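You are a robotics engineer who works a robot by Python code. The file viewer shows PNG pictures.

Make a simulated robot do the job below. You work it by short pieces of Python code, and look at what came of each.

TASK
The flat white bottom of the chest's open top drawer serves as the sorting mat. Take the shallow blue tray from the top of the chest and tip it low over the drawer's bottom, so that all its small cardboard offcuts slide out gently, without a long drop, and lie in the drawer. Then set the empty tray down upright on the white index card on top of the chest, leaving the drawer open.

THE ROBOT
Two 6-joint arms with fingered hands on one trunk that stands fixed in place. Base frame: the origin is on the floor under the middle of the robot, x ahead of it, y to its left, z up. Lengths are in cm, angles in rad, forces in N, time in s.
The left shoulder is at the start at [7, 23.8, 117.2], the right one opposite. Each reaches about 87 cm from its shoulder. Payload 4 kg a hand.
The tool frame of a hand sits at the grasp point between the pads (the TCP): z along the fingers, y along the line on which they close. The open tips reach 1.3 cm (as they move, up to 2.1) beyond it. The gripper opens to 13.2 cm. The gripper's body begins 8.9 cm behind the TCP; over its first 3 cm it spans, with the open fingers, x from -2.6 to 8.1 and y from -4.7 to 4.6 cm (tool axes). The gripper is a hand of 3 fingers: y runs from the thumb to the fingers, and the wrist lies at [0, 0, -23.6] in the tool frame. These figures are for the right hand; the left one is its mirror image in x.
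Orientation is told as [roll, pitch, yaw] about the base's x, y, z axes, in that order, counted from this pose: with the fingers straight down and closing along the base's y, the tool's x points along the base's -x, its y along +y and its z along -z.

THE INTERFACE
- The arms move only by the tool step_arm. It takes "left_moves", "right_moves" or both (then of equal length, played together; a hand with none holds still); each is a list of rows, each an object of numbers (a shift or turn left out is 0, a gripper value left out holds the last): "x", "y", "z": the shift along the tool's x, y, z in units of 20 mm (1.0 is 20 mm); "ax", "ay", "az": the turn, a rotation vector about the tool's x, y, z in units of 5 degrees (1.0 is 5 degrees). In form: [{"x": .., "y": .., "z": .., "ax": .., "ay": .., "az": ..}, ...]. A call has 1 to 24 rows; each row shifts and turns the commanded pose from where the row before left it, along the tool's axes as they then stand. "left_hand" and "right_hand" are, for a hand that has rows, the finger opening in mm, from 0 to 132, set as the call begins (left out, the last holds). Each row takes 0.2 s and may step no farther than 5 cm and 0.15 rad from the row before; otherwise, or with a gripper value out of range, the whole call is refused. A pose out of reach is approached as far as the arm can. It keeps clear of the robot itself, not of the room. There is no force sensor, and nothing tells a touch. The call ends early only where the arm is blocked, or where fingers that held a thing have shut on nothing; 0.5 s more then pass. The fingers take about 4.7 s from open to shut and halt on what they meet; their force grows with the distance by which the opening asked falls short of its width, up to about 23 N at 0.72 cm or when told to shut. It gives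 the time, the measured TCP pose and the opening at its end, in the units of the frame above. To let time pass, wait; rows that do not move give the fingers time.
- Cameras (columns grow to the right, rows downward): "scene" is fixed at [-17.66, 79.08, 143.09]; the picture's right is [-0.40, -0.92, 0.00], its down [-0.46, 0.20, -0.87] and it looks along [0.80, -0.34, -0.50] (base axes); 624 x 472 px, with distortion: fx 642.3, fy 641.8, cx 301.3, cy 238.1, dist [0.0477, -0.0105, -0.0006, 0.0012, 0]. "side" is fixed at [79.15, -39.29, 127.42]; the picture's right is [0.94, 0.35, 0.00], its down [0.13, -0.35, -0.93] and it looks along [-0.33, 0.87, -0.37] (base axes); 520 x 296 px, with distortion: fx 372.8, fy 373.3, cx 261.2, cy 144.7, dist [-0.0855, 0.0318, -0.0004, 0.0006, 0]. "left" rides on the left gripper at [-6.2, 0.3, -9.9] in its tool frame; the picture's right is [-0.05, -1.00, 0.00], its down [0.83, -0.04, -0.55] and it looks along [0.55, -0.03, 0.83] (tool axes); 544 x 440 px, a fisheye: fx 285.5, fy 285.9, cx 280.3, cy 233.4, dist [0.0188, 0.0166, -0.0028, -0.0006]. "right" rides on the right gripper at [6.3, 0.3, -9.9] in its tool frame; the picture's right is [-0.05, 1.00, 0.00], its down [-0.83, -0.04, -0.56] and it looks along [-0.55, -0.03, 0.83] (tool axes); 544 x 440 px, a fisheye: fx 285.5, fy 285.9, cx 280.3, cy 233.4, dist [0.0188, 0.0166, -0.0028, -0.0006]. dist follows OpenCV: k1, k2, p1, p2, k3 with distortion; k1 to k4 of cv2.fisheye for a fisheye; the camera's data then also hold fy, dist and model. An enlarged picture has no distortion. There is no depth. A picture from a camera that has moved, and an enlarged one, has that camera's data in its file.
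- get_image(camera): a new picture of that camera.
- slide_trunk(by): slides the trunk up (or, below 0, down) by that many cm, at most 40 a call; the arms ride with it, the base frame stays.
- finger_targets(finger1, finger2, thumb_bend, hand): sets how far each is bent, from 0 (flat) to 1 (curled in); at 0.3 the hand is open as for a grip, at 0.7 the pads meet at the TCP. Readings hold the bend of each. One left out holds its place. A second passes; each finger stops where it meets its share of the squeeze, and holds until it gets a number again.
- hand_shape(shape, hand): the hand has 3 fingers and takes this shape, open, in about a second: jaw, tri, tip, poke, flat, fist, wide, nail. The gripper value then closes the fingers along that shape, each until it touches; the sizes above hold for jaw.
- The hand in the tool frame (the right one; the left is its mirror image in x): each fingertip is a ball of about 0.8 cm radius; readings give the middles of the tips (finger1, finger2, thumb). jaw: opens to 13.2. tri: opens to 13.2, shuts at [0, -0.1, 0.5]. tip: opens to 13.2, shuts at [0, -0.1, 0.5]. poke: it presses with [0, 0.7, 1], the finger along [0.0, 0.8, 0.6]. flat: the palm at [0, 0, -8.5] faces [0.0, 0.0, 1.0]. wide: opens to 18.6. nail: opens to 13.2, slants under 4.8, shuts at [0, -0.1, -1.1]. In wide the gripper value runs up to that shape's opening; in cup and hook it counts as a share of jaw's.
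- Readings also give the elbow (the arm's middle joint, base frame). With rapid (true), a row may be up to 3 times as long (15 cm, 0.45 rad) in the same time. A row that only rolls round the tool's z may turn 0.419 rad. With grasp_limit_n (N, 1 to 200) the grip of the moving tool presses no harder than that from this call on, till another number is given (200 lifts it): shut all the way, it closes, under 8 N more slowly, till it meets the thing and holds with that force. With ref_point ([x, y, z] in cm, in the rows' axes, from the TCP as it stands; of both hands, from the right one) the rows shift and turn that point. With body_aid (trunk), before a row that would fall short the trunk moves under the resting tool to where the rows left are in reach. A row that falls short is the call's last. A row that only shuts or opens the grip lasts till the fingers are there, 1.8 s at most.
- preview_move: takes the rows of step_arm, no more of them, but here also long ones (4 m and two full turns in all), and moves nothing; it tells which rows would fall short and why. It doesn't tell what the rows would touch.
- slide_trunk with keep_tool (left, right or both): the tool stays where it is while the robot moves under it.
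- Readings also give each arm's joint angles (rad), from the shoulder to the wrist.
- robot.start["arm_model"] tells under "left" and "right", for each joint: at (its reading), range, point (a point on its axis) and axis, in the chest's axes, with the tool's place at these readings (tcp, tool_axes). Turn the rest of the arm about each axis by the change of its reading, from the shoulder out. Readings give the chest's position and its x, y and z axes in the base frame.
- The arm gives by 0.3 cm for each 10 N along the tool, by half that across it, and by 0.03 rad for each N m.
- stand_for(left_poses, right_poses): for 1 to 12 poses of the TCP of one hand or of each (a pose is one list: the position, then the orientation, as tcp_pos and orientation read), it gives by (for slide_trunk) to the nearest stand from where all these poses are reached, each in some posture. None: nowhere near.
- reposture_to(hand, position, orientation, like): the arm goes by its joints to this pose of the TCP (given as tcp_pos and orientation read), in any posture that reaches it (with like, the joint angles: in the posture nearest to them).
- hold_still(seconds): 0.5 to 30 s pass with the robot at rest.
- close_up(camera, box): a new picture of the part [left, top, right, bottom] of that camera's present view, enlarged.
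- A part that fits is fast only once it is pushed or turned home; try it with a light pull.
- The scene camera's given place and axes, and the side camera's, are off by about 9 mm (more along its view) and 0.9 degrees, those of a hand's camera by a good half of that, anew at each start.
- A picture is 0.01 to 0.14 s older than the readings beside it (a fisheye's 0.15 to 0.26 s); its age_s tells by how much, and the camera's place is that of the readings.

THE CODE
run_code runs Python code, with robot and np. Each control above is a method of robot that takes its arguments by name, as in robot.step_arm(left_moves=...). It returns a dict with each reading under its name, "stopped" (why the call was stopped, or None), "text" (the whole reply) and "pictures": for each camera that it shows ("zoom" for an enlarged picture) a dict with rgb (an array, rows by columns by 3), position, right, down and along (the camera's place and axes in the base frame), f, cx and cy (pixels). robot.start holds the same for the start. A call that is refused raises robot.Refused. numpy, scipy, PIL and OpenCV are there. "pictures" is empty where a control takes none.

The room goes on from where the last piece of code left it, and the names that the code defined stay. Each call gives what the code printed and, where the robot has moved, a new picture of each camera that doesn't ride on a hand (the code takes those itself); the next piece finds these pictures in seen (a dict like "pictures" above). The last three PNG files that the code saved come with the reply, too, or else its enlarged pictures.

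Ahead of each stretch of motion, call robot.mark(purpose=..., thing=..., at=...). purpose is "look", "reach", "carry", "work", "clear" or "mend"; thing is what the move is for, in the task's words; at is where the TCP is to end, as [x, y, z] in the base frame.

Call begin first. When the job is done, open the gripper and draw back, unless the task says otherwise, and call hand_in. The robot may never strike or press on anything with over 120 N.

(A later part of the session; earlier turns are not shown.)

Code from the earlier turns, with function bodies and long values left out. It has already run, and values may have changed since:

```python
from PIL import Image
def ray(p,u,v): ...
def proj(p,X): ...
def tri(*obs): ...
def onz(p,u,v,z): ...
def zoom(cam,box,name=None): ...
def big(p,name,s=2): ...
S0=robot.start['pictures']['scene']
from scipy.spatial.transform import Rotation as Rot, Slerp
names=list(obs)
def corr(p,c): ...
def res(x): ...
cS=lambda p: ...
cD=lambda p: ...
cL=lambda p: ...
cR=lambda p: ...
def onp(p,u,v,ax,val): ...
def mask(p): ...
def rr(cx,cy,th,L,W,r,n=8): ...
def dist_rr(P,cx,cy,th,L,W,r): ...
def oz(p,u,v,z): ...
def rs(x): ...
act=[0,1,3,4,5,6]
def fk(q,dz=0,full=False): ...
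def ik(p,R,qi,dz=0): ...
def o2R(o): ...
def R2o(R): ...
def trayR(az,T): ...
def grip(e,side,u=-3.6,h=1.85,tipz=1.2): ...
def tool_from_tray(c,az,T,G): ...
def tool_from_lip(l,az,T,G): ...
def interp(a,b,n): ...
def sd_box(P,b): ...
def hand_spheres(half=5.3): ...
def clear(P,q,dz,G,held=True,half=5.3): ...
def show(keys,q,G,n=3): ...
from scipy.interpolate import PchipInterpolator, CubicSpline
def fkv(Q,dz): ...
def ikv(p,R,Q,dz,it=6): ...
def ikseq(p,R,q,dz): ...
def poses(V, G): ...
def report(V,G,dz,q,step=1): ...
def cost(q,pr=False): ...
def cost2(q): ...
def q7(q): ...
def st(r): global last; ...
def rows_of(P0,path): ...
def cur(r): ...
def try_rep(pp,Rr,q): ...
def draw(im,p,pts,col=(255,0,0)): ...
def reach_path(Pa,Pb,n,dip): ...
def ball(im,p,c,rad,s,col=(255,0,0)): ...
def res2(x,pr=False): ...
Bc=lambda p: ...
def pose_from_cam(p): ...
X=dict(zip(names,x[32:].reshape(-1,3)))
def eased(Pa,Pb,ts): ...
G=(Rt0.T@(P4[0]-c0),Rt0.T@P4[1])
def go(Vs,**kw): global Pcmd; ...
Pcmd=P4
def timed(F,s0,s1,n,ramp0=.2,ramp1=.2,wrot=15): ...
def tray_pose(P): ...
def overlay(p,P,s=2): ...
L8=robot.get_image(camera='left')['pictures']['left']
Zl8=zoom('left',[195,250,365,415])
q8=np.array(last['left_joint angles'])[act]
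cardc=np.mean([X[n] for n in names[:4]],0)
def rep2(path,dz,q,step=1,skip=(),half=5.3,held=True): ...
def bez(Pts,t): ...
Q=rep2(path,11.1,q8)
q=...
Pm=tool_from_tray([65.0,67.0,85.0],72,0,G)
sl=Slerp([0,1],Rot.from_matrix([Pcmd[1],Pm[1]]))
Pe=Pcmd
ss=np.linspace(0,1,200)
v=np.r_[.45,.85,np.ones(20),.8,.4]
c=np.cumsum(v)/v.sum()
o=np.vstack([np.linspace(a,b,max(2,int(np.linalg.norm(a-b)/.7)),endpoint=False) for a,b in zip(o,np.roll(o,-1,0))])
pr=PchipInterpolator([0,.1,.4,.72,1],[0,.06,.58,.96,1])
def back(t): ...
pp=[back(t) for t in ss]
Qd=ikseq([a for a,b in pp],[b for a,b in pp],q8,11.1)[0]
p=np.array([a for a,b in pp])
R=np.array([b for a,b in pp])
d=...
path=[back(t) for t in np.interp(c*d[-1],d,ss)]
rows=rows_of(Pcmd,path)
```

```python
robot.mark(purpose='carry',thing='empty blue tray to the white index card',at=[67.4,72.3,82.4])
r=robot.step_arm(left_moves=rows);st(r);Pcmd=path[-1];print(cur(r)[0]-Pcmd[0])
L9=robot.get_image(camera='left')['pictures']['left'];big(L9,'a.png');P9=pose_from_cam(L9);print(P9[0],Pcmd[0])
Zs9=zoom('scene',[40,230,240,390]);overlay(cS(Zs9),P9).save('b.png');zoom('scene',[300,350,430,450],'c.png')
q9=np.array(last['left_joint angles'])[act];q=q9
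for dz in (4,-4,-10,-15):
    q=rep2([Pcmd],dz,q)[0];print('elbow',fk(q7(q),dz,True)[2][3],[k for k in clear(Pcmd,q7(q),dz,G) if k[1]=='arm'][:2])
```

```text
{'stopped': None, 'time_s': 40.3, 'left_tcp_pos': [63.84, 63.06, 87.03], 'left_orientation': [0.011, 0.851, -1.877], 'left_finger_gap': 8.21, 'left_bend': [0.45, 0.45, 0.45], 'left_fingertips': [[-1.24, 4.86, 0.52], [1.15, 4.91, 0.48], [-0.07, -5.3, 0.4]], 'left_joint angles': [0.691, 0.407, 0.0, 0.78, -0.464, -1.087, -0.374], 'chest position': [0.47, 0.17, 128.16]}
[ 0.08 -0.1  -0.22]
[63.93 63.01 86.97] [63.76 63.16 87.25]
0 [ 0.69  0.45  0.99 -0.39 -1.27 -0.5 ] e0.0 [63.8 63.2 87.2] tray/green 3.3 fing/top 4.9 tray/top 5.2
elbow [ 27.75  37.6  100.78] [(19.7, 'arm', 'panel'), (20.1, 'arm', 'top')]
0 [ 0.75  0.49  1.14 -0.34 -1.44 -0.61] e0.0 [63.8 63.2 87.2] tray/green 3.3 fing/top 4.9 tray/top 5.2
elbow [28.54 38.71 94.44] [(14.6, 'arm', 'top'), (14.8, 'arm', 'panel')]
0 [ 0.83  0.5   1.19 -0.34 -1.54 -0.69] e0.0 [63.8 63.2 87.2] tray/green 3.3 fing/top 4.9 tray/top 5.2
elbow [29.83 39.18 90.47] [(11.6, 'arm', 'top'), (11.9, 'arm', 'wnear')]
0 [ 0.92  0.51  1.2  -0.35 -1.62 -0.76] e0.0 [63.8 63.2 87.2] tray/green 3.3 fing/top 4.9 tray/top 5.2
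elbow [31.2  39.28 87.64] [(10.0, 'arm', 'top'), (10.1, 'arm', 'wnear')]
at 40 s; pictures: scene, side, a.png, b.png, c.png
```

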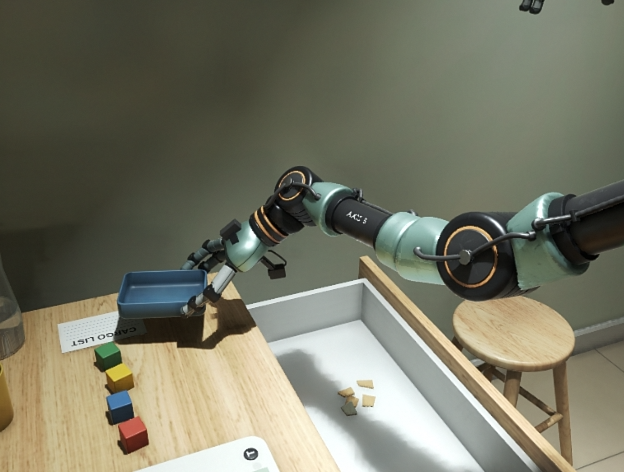

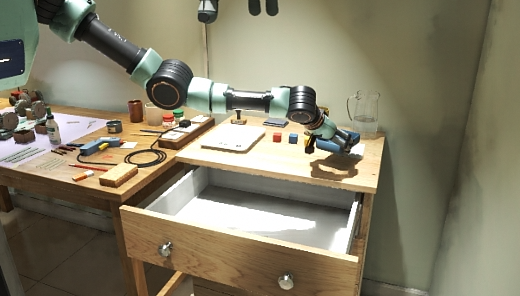

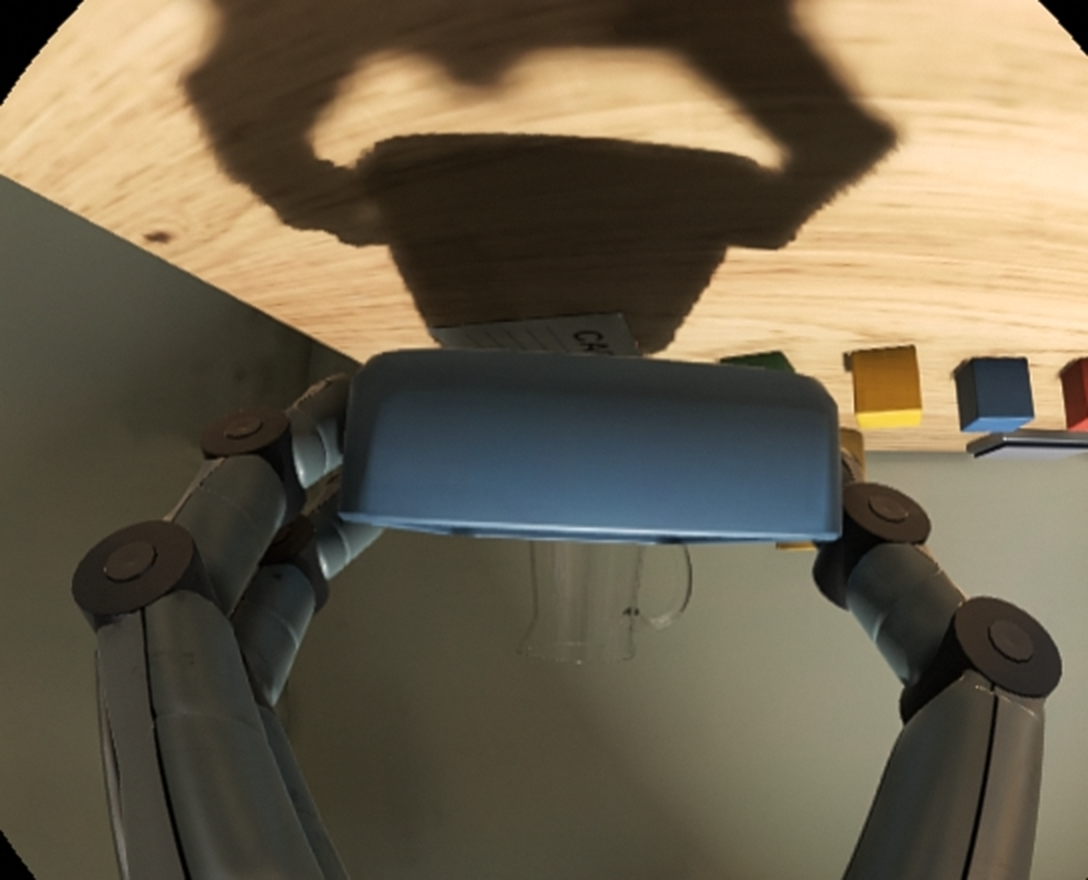

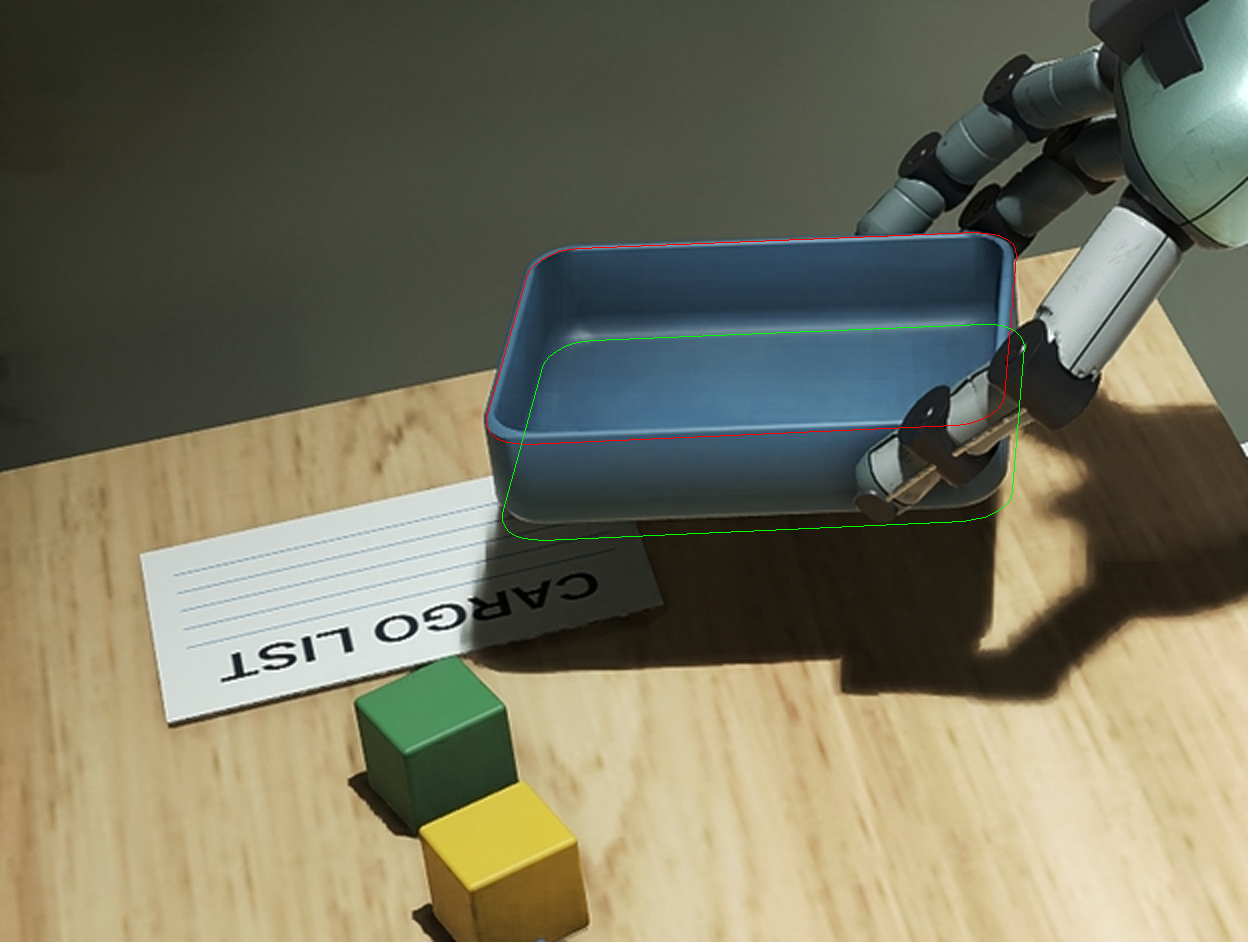

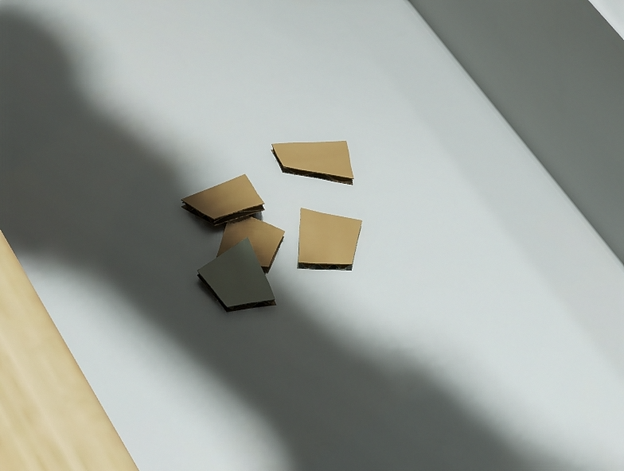

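```python
print('card from hand cam',onz(cL(L9),622/2,314/2,80.05),onz(cL(L9),431/2,329/2,80.05),'green',onz(cL(L9),781/2,351/2,79.8),onz(cL(L9),724/2,358/2,79.8))
r=robot.slide_trunk(by=-25,keep_tool='left');st(r)
L10=robot.get_image(camera='left')['pictures']['left'];P10=pose_from_cam(L10);print(P10[0],R2o(P10[1]).round(4).tolist(),R2o(Pcmd[1]).round(4).tolist());big(L10,'a.png')
Pnow=((cur(r)[0]+P10[0])/2,Rot.from_matrix([cur(r)[1],P10[1]]).mean().as_matrix())
Pa=tool_from_tray([68.7,76.2,81.0],72,0,G)
sl=Slerp([0,1],Rot.from_matrix([Pnow[1],Pa[1]]))
path=[(bez([Pnow[0],[66.3,69,86.3],Pa[0]+[0,0,2],Pa[0]],t),sl(t).as_matrix()) for t in (.05,.15,.28,.42,.56,.7,.82,.92,.98,1)]
rep2(path,-13.9,np.array(last['left_joint angles'])[act]);rows=rows_of(Pnow,path)
print(robot.preview_move(left_moves=rows+rows_of(Pa,[(Pa[0]-[0,0,1.2],Pa[1])]))['text'])
```

```text
card from hand cam [64.6  70.58 80.05] [72.09 70.53 80.05] green [58.63 75.49 79.8 ] [61.07 76.3  79.8 ]
{'stopped': None, 'time_s': 44.5, 'left_tcp_pos': [63.88, 63.04, 87.34], 'left_orientation': [0.011, 0.851, -1.877], 'left_finger_gap': 8.21, 'left_bend': [0.45, 0.45, 0.45], 'left_fingertips': [[-1.24, 4.86, 0.52], [1.15, 4.91, 0.48], [-0.07, -5.3, 0.4]], 'left_joint angles': [0.897, 0.511, 0.0, 1.22, -0.339, -1.613, -0.745], 'chest position': [0.33, 0.22, 103.16]}
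[63.98 63.08 87.18] [0.0139, 0.8528, -1.8782] [0.006, 0.856, -1.88]
0 [ 0.93  0.51  1.15 -0.34 -1.57 -0.75] e0.0 [64.3 63.9 87.1] tray/green 3.1 fing/top 4.8 tray/top 5.0
1 [ 0.97  0.52  1.06 -0.34 -1.51 -0.75] e0.0 [64.9 65.6 86.8] tray/green 2.8 fing/top 4.5 tray/top 4.7
2 [ 1.02  0.53  0.94 -0.35 -1.43 -0.75] e0.0 [65.6 67.4 86.4] tray/green 2.6 fing/top 4.1 tray/top 4.3
3 [ 1.08  0.54  0.82 -0.37 -1.35 -0.75] e0.0 [66.3 69.1 85.9] tray/green 2.4 fing/top 3.6 tray/top 3.8
4 [ 1.13  0.54  0.69 -0.39 -1.27 -0.74] e0.0 [66.8 70.5 85.4] tray/green 2.3 fing/green 2.7 fing/top 3.0
5 [ 1.19  0.54  0.57 -0.42 -1.2  -0.73] e0.0 [67.1 71.5 84.8] fing/green 1.7 tray/green 2.3 fing/top 2.5
6 [ 1.23  0.54  0.48 -0.44 -1.15 -0.71] e0.0 [67.3 72.  84.2] fing/green 1.1 fing/top 1.9 tray/top 2.1
7 [ 1.25  0.53  0.43 -0.46 -1.11 -0.7 ] e0.0 [67.4 72.3 83.7] fing/green 0.8 fing/top 1.3 tray/top 1.6
8 [ 1.26  0.53  0.41 -0.47 -1.1  -0.69] e0.0 [67.5 72.4 83.4] fing/green 0.8 fing/top 1.0 tray/top 1.3
9 [ 1.26  0.53  0.41 -0.47 -1.1  -0.69] e0.0 [67.5 72.4 83.2] fing/green 0.8 fing/top 0.9 tray/top 1.2
every row is in reach
left fingertips at the last pose, as now bent (base frame): [[71.9, 70.5, 80.7], [72.3, 72.0, 82.5], [62.4, 74.3, 81.7]]
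at 44 s; pictures: scene, side, a.png
```

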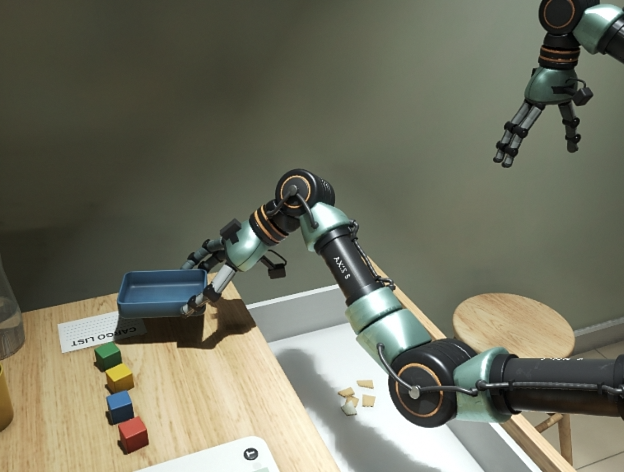

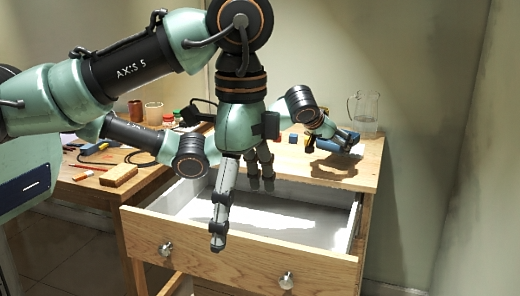

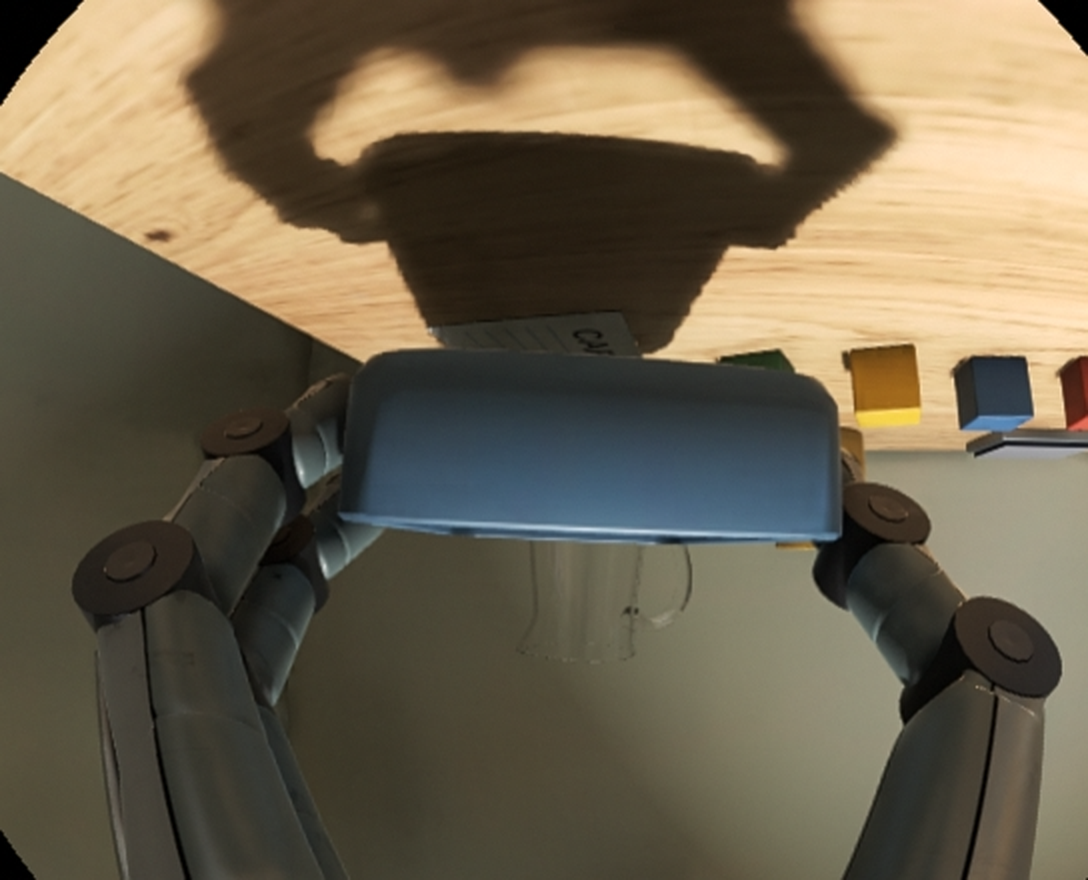

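```python
robot.mark(purpose='carry',thing='empty blue tray to the white index card',at=[67.5,72.4,82.3])
r=robot.step_arm(left_moves=rows);st(r);Pcmd=path[-1];print(cur(r)[0]-Pcmd[0])
L11=robot.get_image(camera='left')['pictures']['left'];P11=pose_from_cam(L11);print(P11[0],R2o(P11[1]).round(4).tolist(),tray_pose(P11)[0]);big(L11,'a.png')
Zs11=zoom('scene',[40,270,190,385]);overlay(cS(Zs11),P11).save('b.png');Zd11=zoom('side',[310,115,390,175]);overlay(cD(Zd11),P11).save('c.png')
```

```text
{'stopped': None, 'time_s': 47.5, 'left_tcp_pos': [67.29, 72.37, 83.14], 'left_orientation': [-0.004, 0.855, -1.885], 'left_finger_gap': 8.21, 'left_bend': [0.45, 0.45, 0.45], 'left_fingertips': [[-1.24, 4.86, 0.52], [1.15, 4.91, 0.48], [-0.07, -5.3, 0.4]], 'left_joint angles': [1.208, 0.541, 0.0, 0.496, -0.436, -1.145, -0.707], 'chest position': [0.34, 0.25, 103.17]}
[-0.17  0.01 -0.11]
[67.4  72.3  83.03] [-0.0009, 0.8556, -1.8851] [68.63 76.15 80.78]
at 47 s; pictures: scene, side, a.png, b.png, c.png
```

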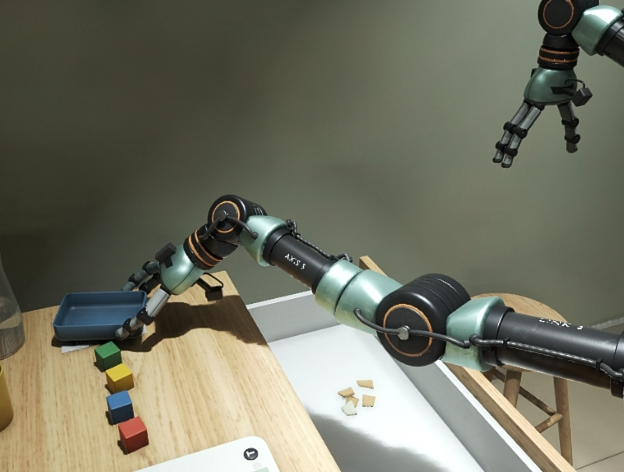

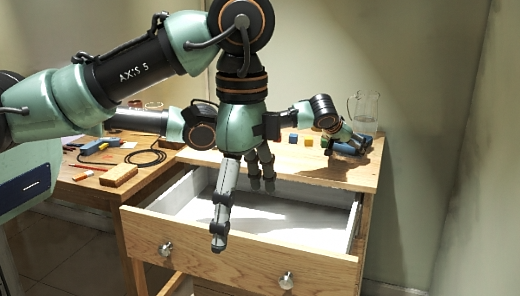

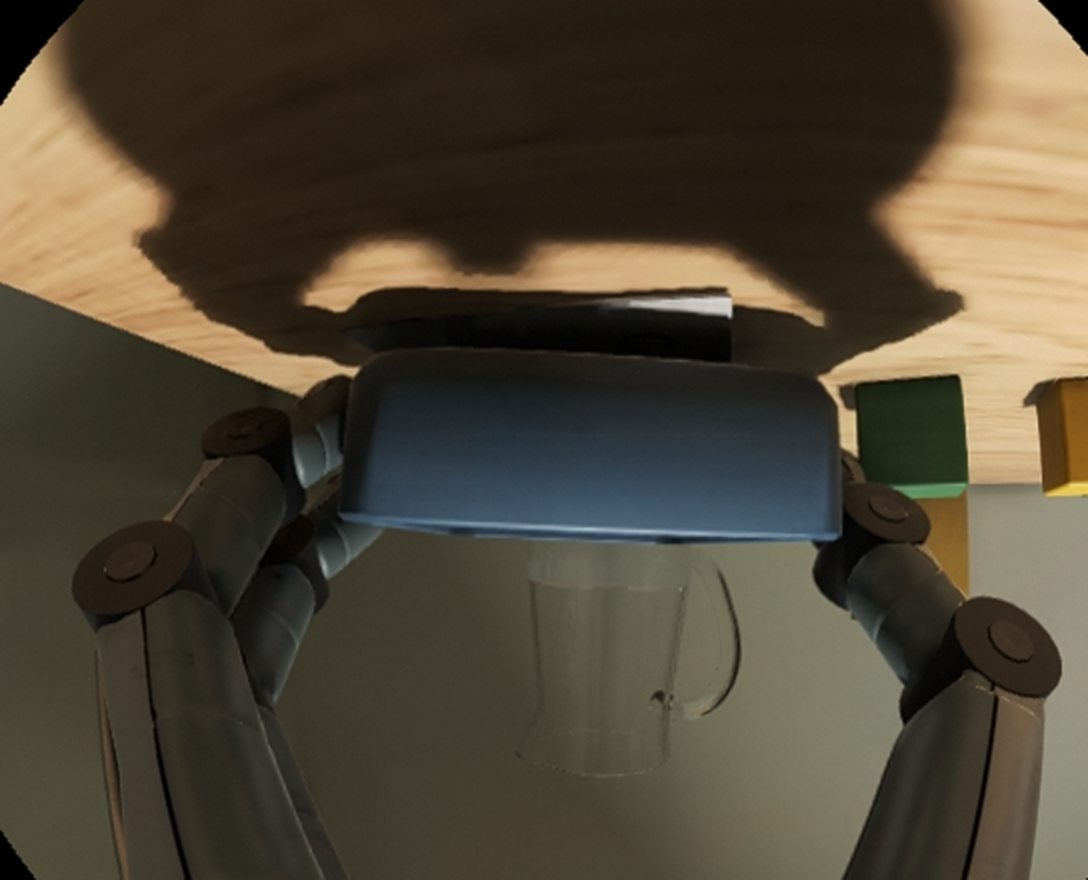

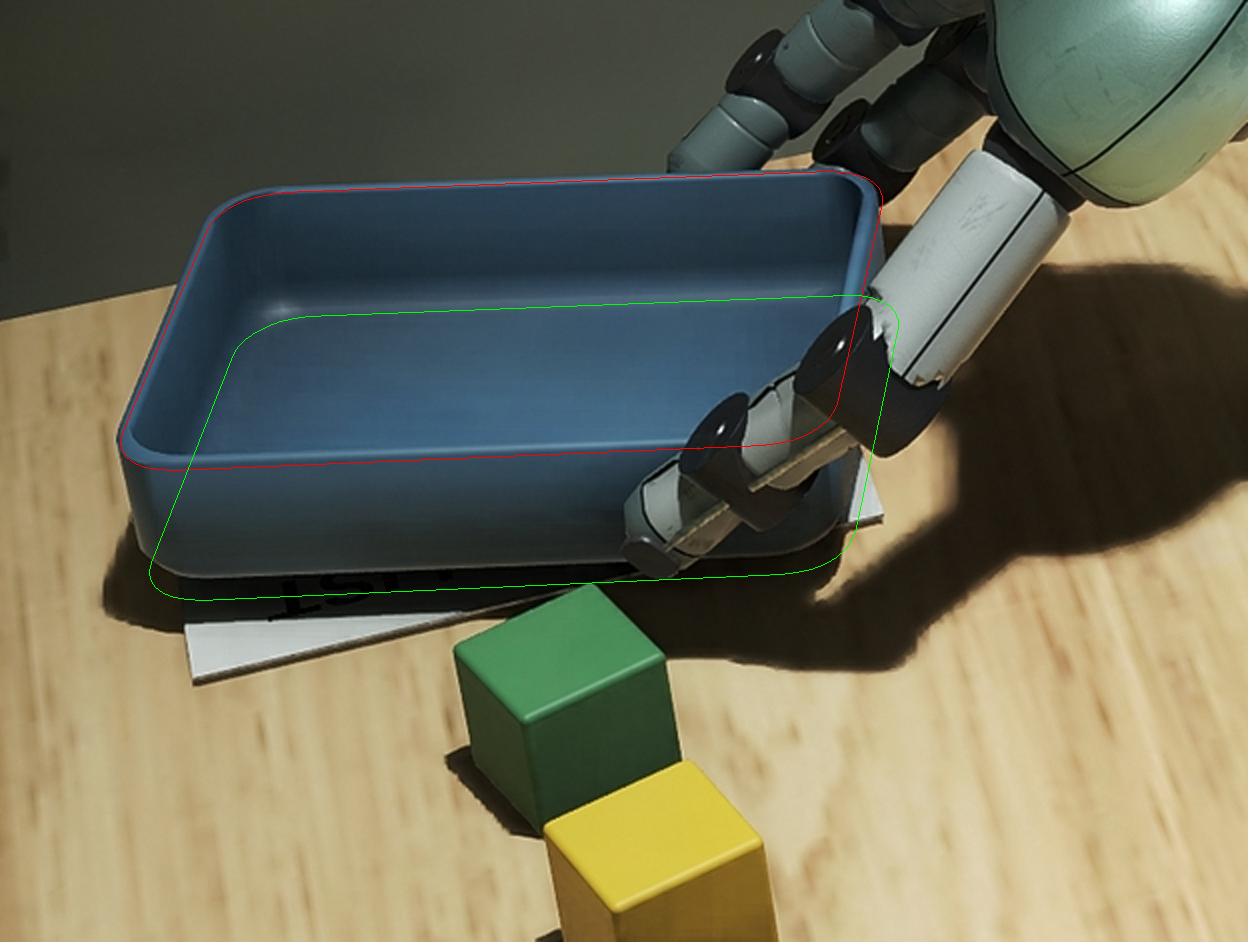

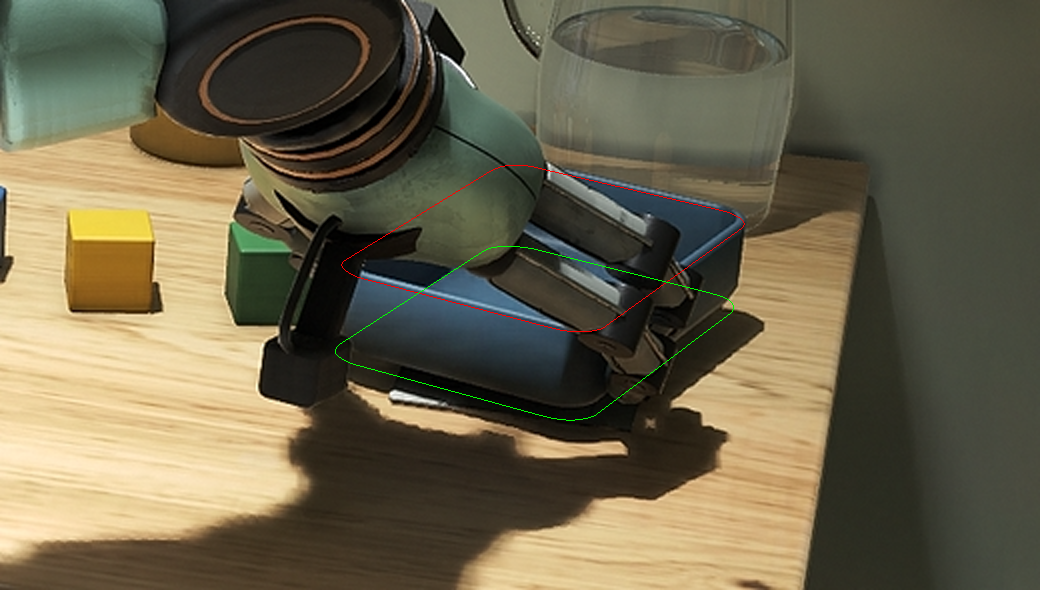

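```python
path=[(Pcmd[0]+np.array([0.05,0.1,-0.87])*t,Pcmd[1]) for t in (.45,.8,1)]
r=robot.step_arm(left_moves=rows_of(Pcmd,path));st(r);Pcmd=path[-1];print(cur(r)[0]-Pcmd[0])
L12=robot.get_image(camera='left')['pictures']['left'];P12=pose_from_cam(L12);print(tray_pose(P12)[0])
assert r['stopped'] is None and tray_pose(P12)[0][2]<80.3
robot.mark(purpose='clear',thing='empty blue tray',at=[64.5,63.0,92.0])
r=robot.step_arm(left_moves=[{}],left_hand=99);st(r)
L13=robot.get_image(camera='left')['pictures']['left']
Image.fromarray(np.vstack([L12['rgb'][130:330],L13['rgb'][130:330]])).resize((1088,800),Image.LANCZOS).save('a.png')
Zs13=zoom('scene',[40,270,190,385],'b.png');Zd13=zoom('side',[310,115,390,175],'c.png')
```

```text
{'stopped': None, 'time_s': 48.4, 'left_tcp_pos': [67.3, 72.53, 82.37], 'left_orientation': [-0.003, 0.855, -1.885], 'left_finger_gap': 8.2, 'left_bend': [0.45, 0.45, 0.45], 'left_fingertips': [[-1.24, 4.86, 0.52], [1.15, 4.91, 0.48], [-0.07, -5.3, 0.4]], 'left_joint angles': [1.206, 0.541, 0.0, 0.473, -0.442, -1.122, -0.695], 'chest position': [0.31, 0.21, 103.17]}
[-0.21  0.07 -0.01]
[68.59 76.31 80.  ]
{'stopped': None, 'time_s': 49.7, 'left_tcp_pos': [67.33, 72.56, 82.33], 'left_orientation': [-0.006, 0.855, -1.887], 'left_finger_gap': 9.69, 'left_bend': [0.4, 0.4, 0.4], 'left_fingertips': [[-1.18, 5.69, 0.57], [1.18, 5.72, 0.46], [0.06, -6.04, 0.42]], 'left_joint angles': [1.206, 0.539, 0.0, 0.469, -0.443, -1.121, -0.693], 'chest position': [0.34, 0.24, 103.17]}
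at 50 s; pictures: scene, side, a.png, b.png, c.png
```

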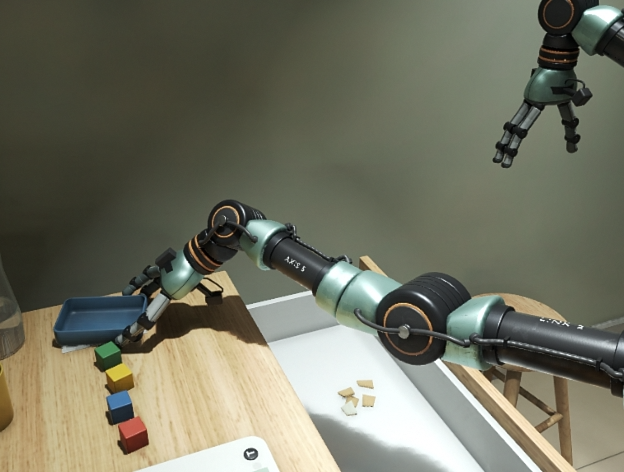

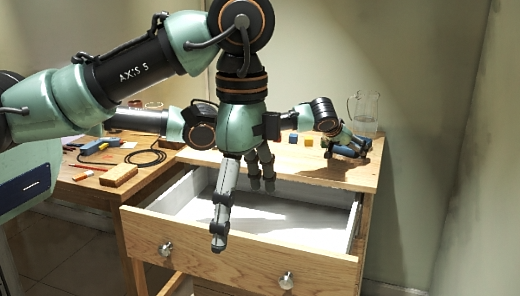

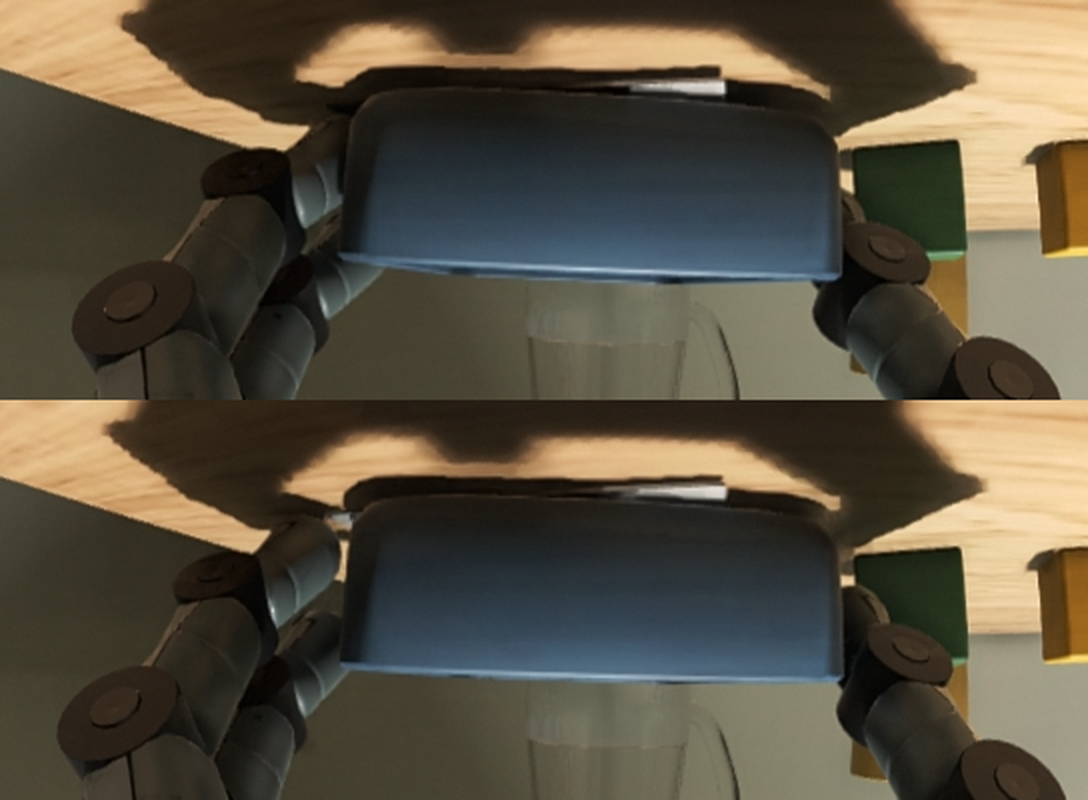

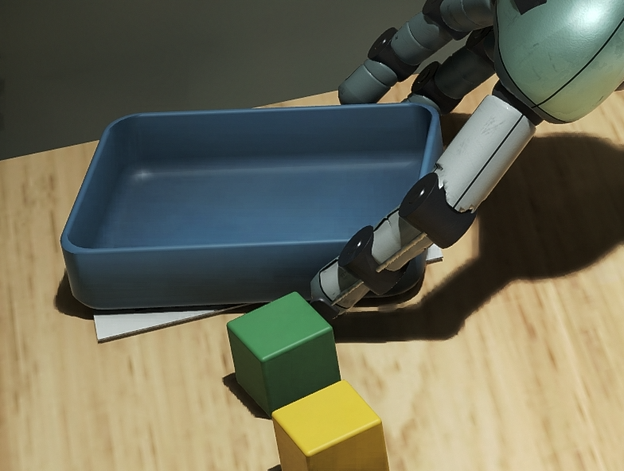

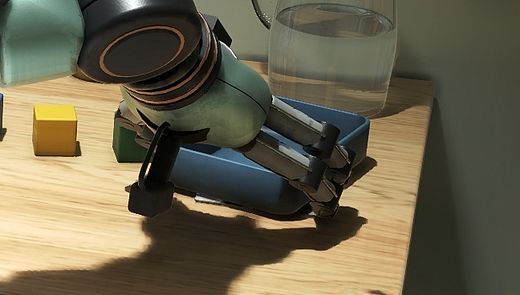

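```python
path=[(Pcmd[0]-Pcmd[1][:,2]*d_,Pcmd[1]) for d_ in (.7,2.2,4.5,7.3,10.2,12.8,14.6,15.5)]
rep2(path,-13.9,np.array(last['left_joint angles'])[act],held=False,half=6.0);rows=rows_of(Pcmd,path)
t_=robot.preview_move(left_moves=rows)['text'];print(t_);assert 'every row is in reach' in t_
robot.mark(purpose='clear',thing='empty blue tray',at=[float(v) for v in path[-1][0].round(1)])
r=robot.step_arm(left_moves=rows);st(r);Pcmd=path[-1]
L14=robot.get_image(camera='left')['pictures']['left'];big(L14,'a.png')
Zs14=zoom('scene',[40,270,190,385]);overlay(cS(Zs14),tool_from_tray([68.6,76.3,80.05],72,0,G)).save('b.png')
S14=robot.get_image(camera='scene')['pictures']['scene']
Image.fromarray(np.vstack([S0['rgb'][240:],S14['rgb'][240:]])).resize((1248,928),Image.LANCZOS).save('c.png')
```

```text
0 [ 1.21  0.53  0.47 -0.44 -1.13 -0.69] e0.0 [67.3 72.  82.8] fing/green 0.4 fing/top 0.5 cam/top 2.8
1 [ 1.14  0.53  0.63 -0.4  -1.22 -0.72] e0.0 [67.  70.9 83.8] fing/green 1.4 fing/top 1.5 cam/top 3.8
2 [ 1.08  0.53  0.79 -0.38 -1.33 -0.74] e0.0 [66.4 69.2 85.3] fing/top 3.0 fing/green 3.2 fing/cubes 4.9
3 [ 1.04  0.52  0.94 -0.36 -1.44 -0.76] e0.0 [65.8 67.2 87.2] fing/top 4.8 fing/green 5.6 fing/cubes 6.2
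4 [ 1.01  0.51  1.06 -0.37 -1.54 -0.78] e0.0 [65.1 65.1 89.1] fing/top 6.7 fing/green 8.2 fing/cubes 8.3
5 [ 1.    0.49  1.15 -0.38 -1.62 -0.79] e0.0 [64.5 63.3 90.8] fing/top 8.4 fing/cubes 10.5 fing/green 10.7
6 [ 1.    0.48  1.2  -0.4  -1.67 -0.81] e0.0 [64.1 62.  91.9] fing/top 9.6 arm/panel 11.5 fing/cubes 12.1
7 [ 1.    0.47  1.23 -0.4  -1.7  -0.82] e0.0 [63.9 61.3 92.5] fing/top 10.2 arm/panel 11.3 arm/top 12.3
every row is in reach
left fingertips at the last pose, as now bent (base frame): [[69.1, 59.2, 91.2], [69.5, 60.7, 93.0], [58.2, 63.5, 92.1]]
{'stopped': None, 'time_s': 52.4, 'left_tcp_pos': [63.88, 61.39, 92.29], 'left_orientation': [-0.006, 0.855, -1.887], 'left_finger_gap': 9.7, 'left_bend': [0.4, 0.4, 0.4], 'left_fingertips': [[-1.18, 5.69, 0.57], [1.18, 5.72, 0.46], [0.06, -6.04, 0.42]], 'left_joint angles': [0.995, 0.473, 0.0, 1.246, -0.405, -1.71, -0.824], 'chest position': [0.33, 0.21, 103.17]}
at 52 s; pictures: scene, side, a.png, b.png, c.png
```

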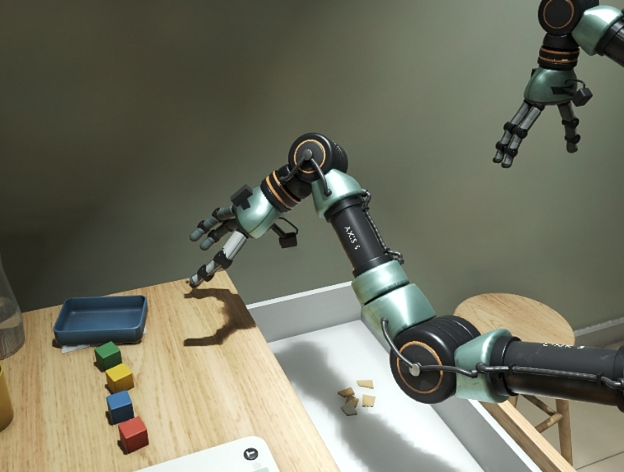

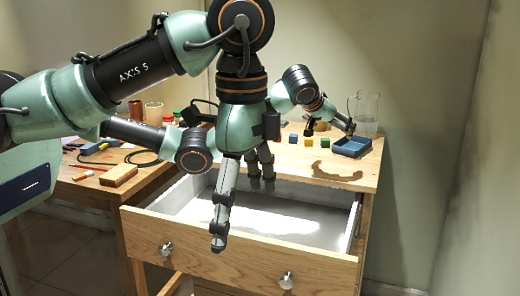

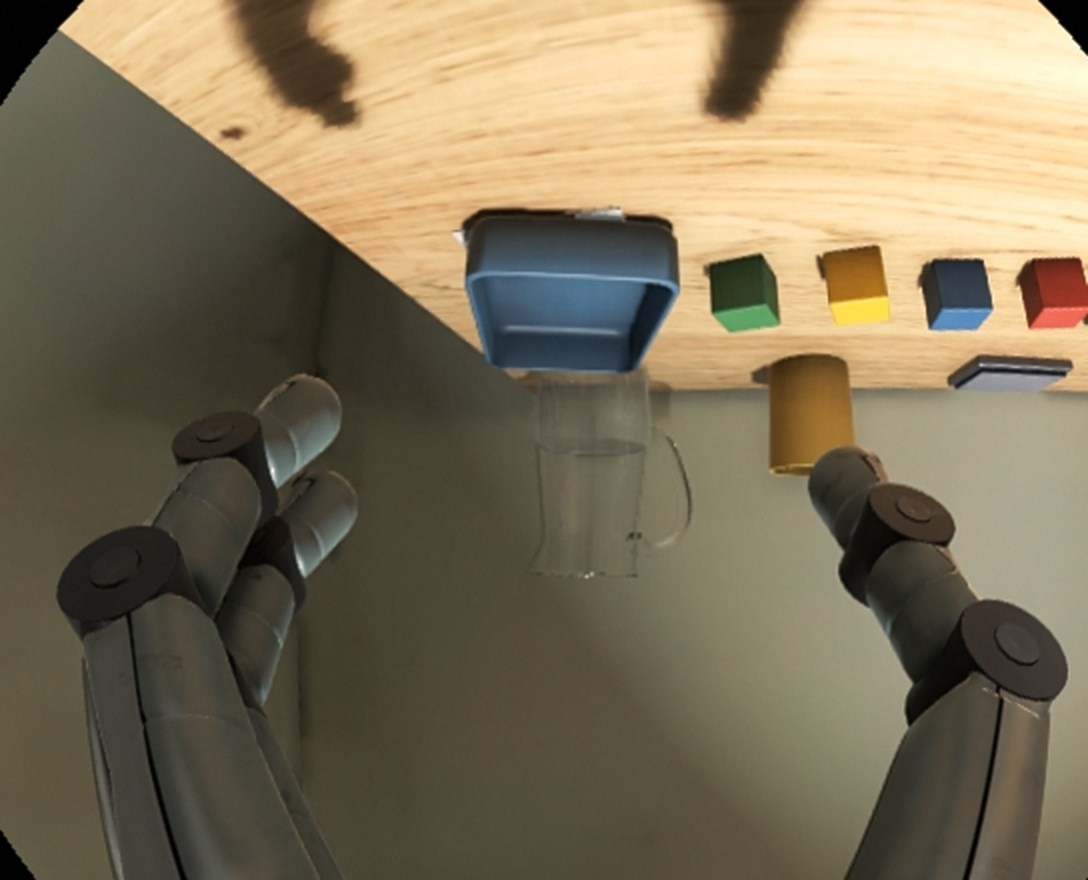

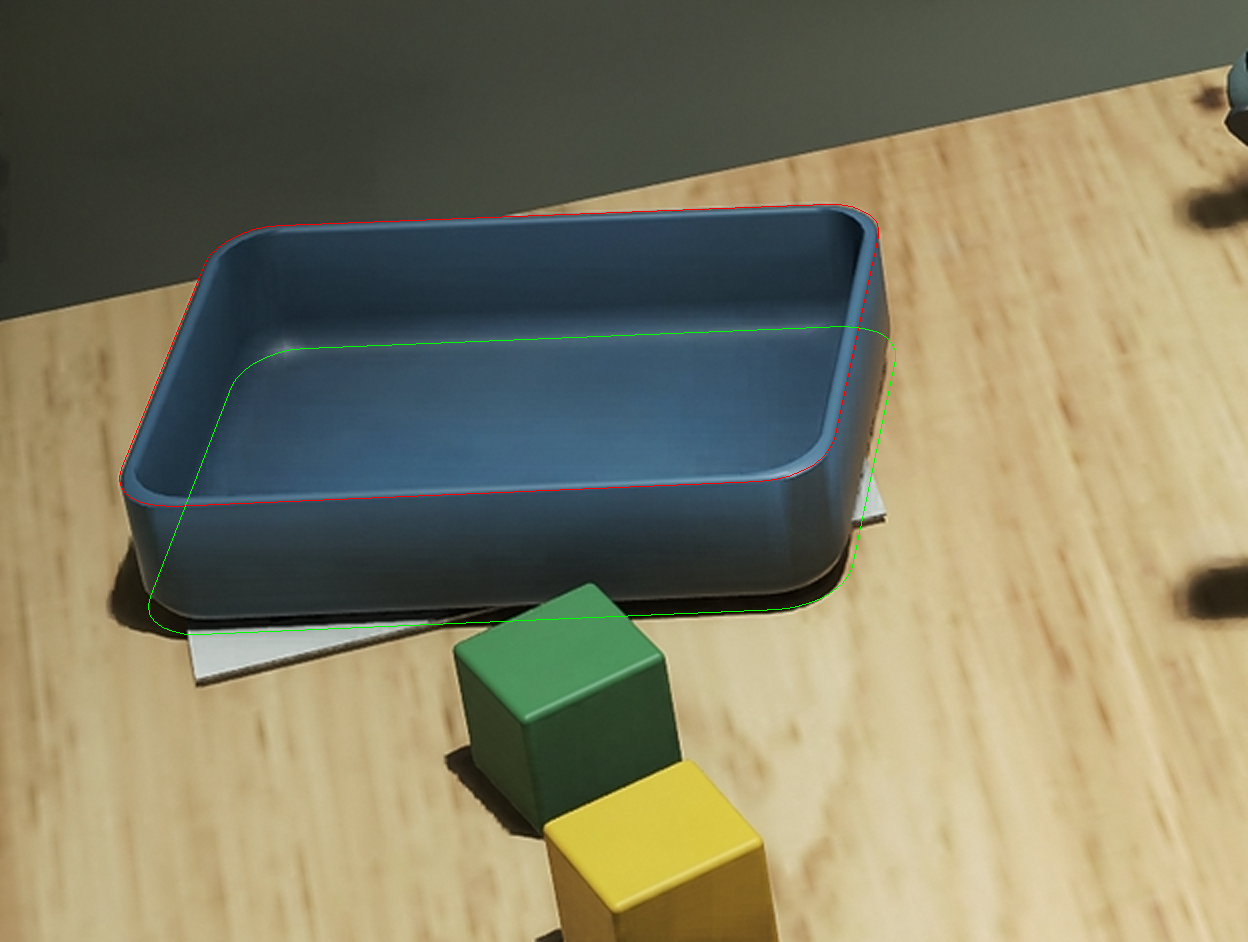

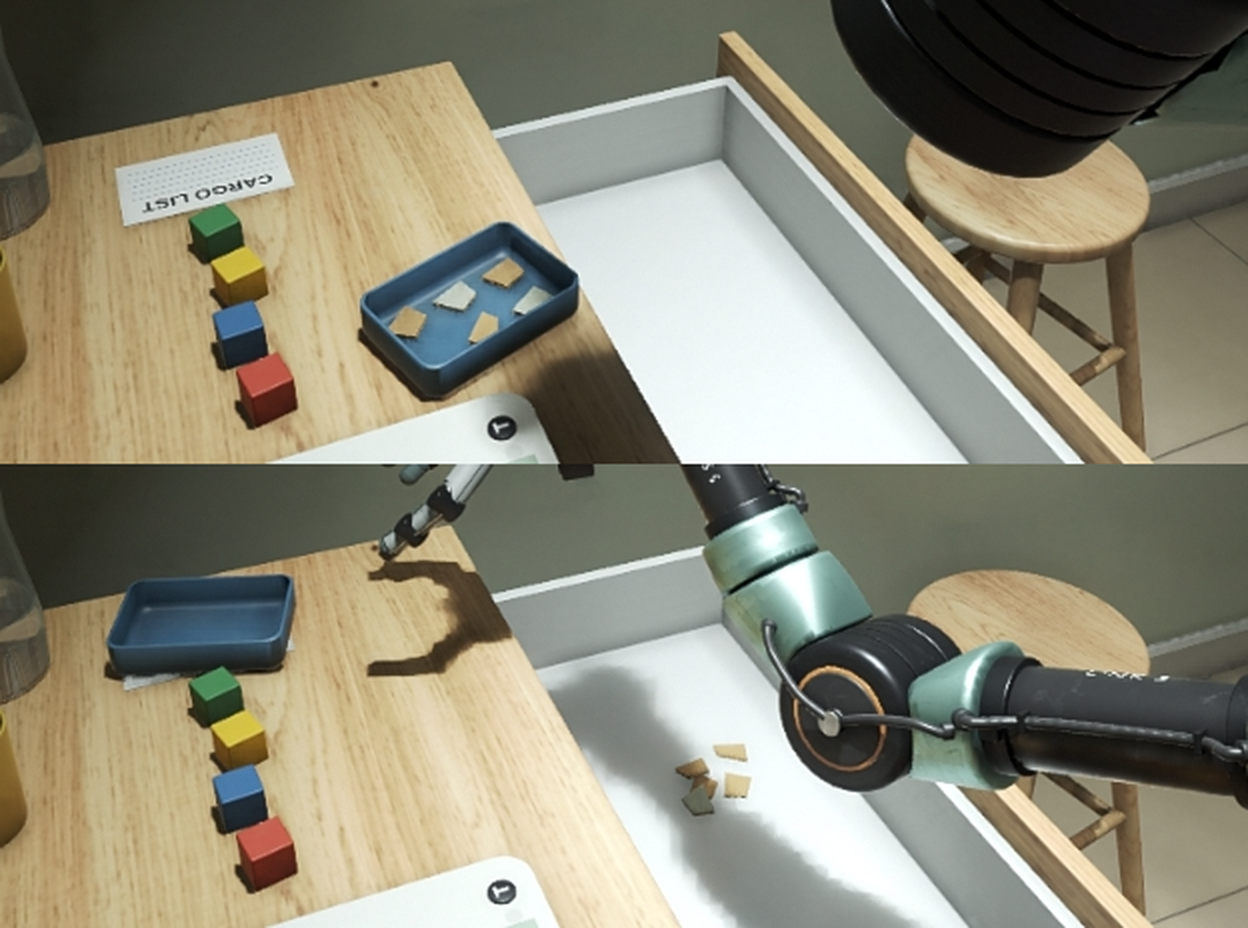

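Request:
hand_in()

```text
Handed in.
```

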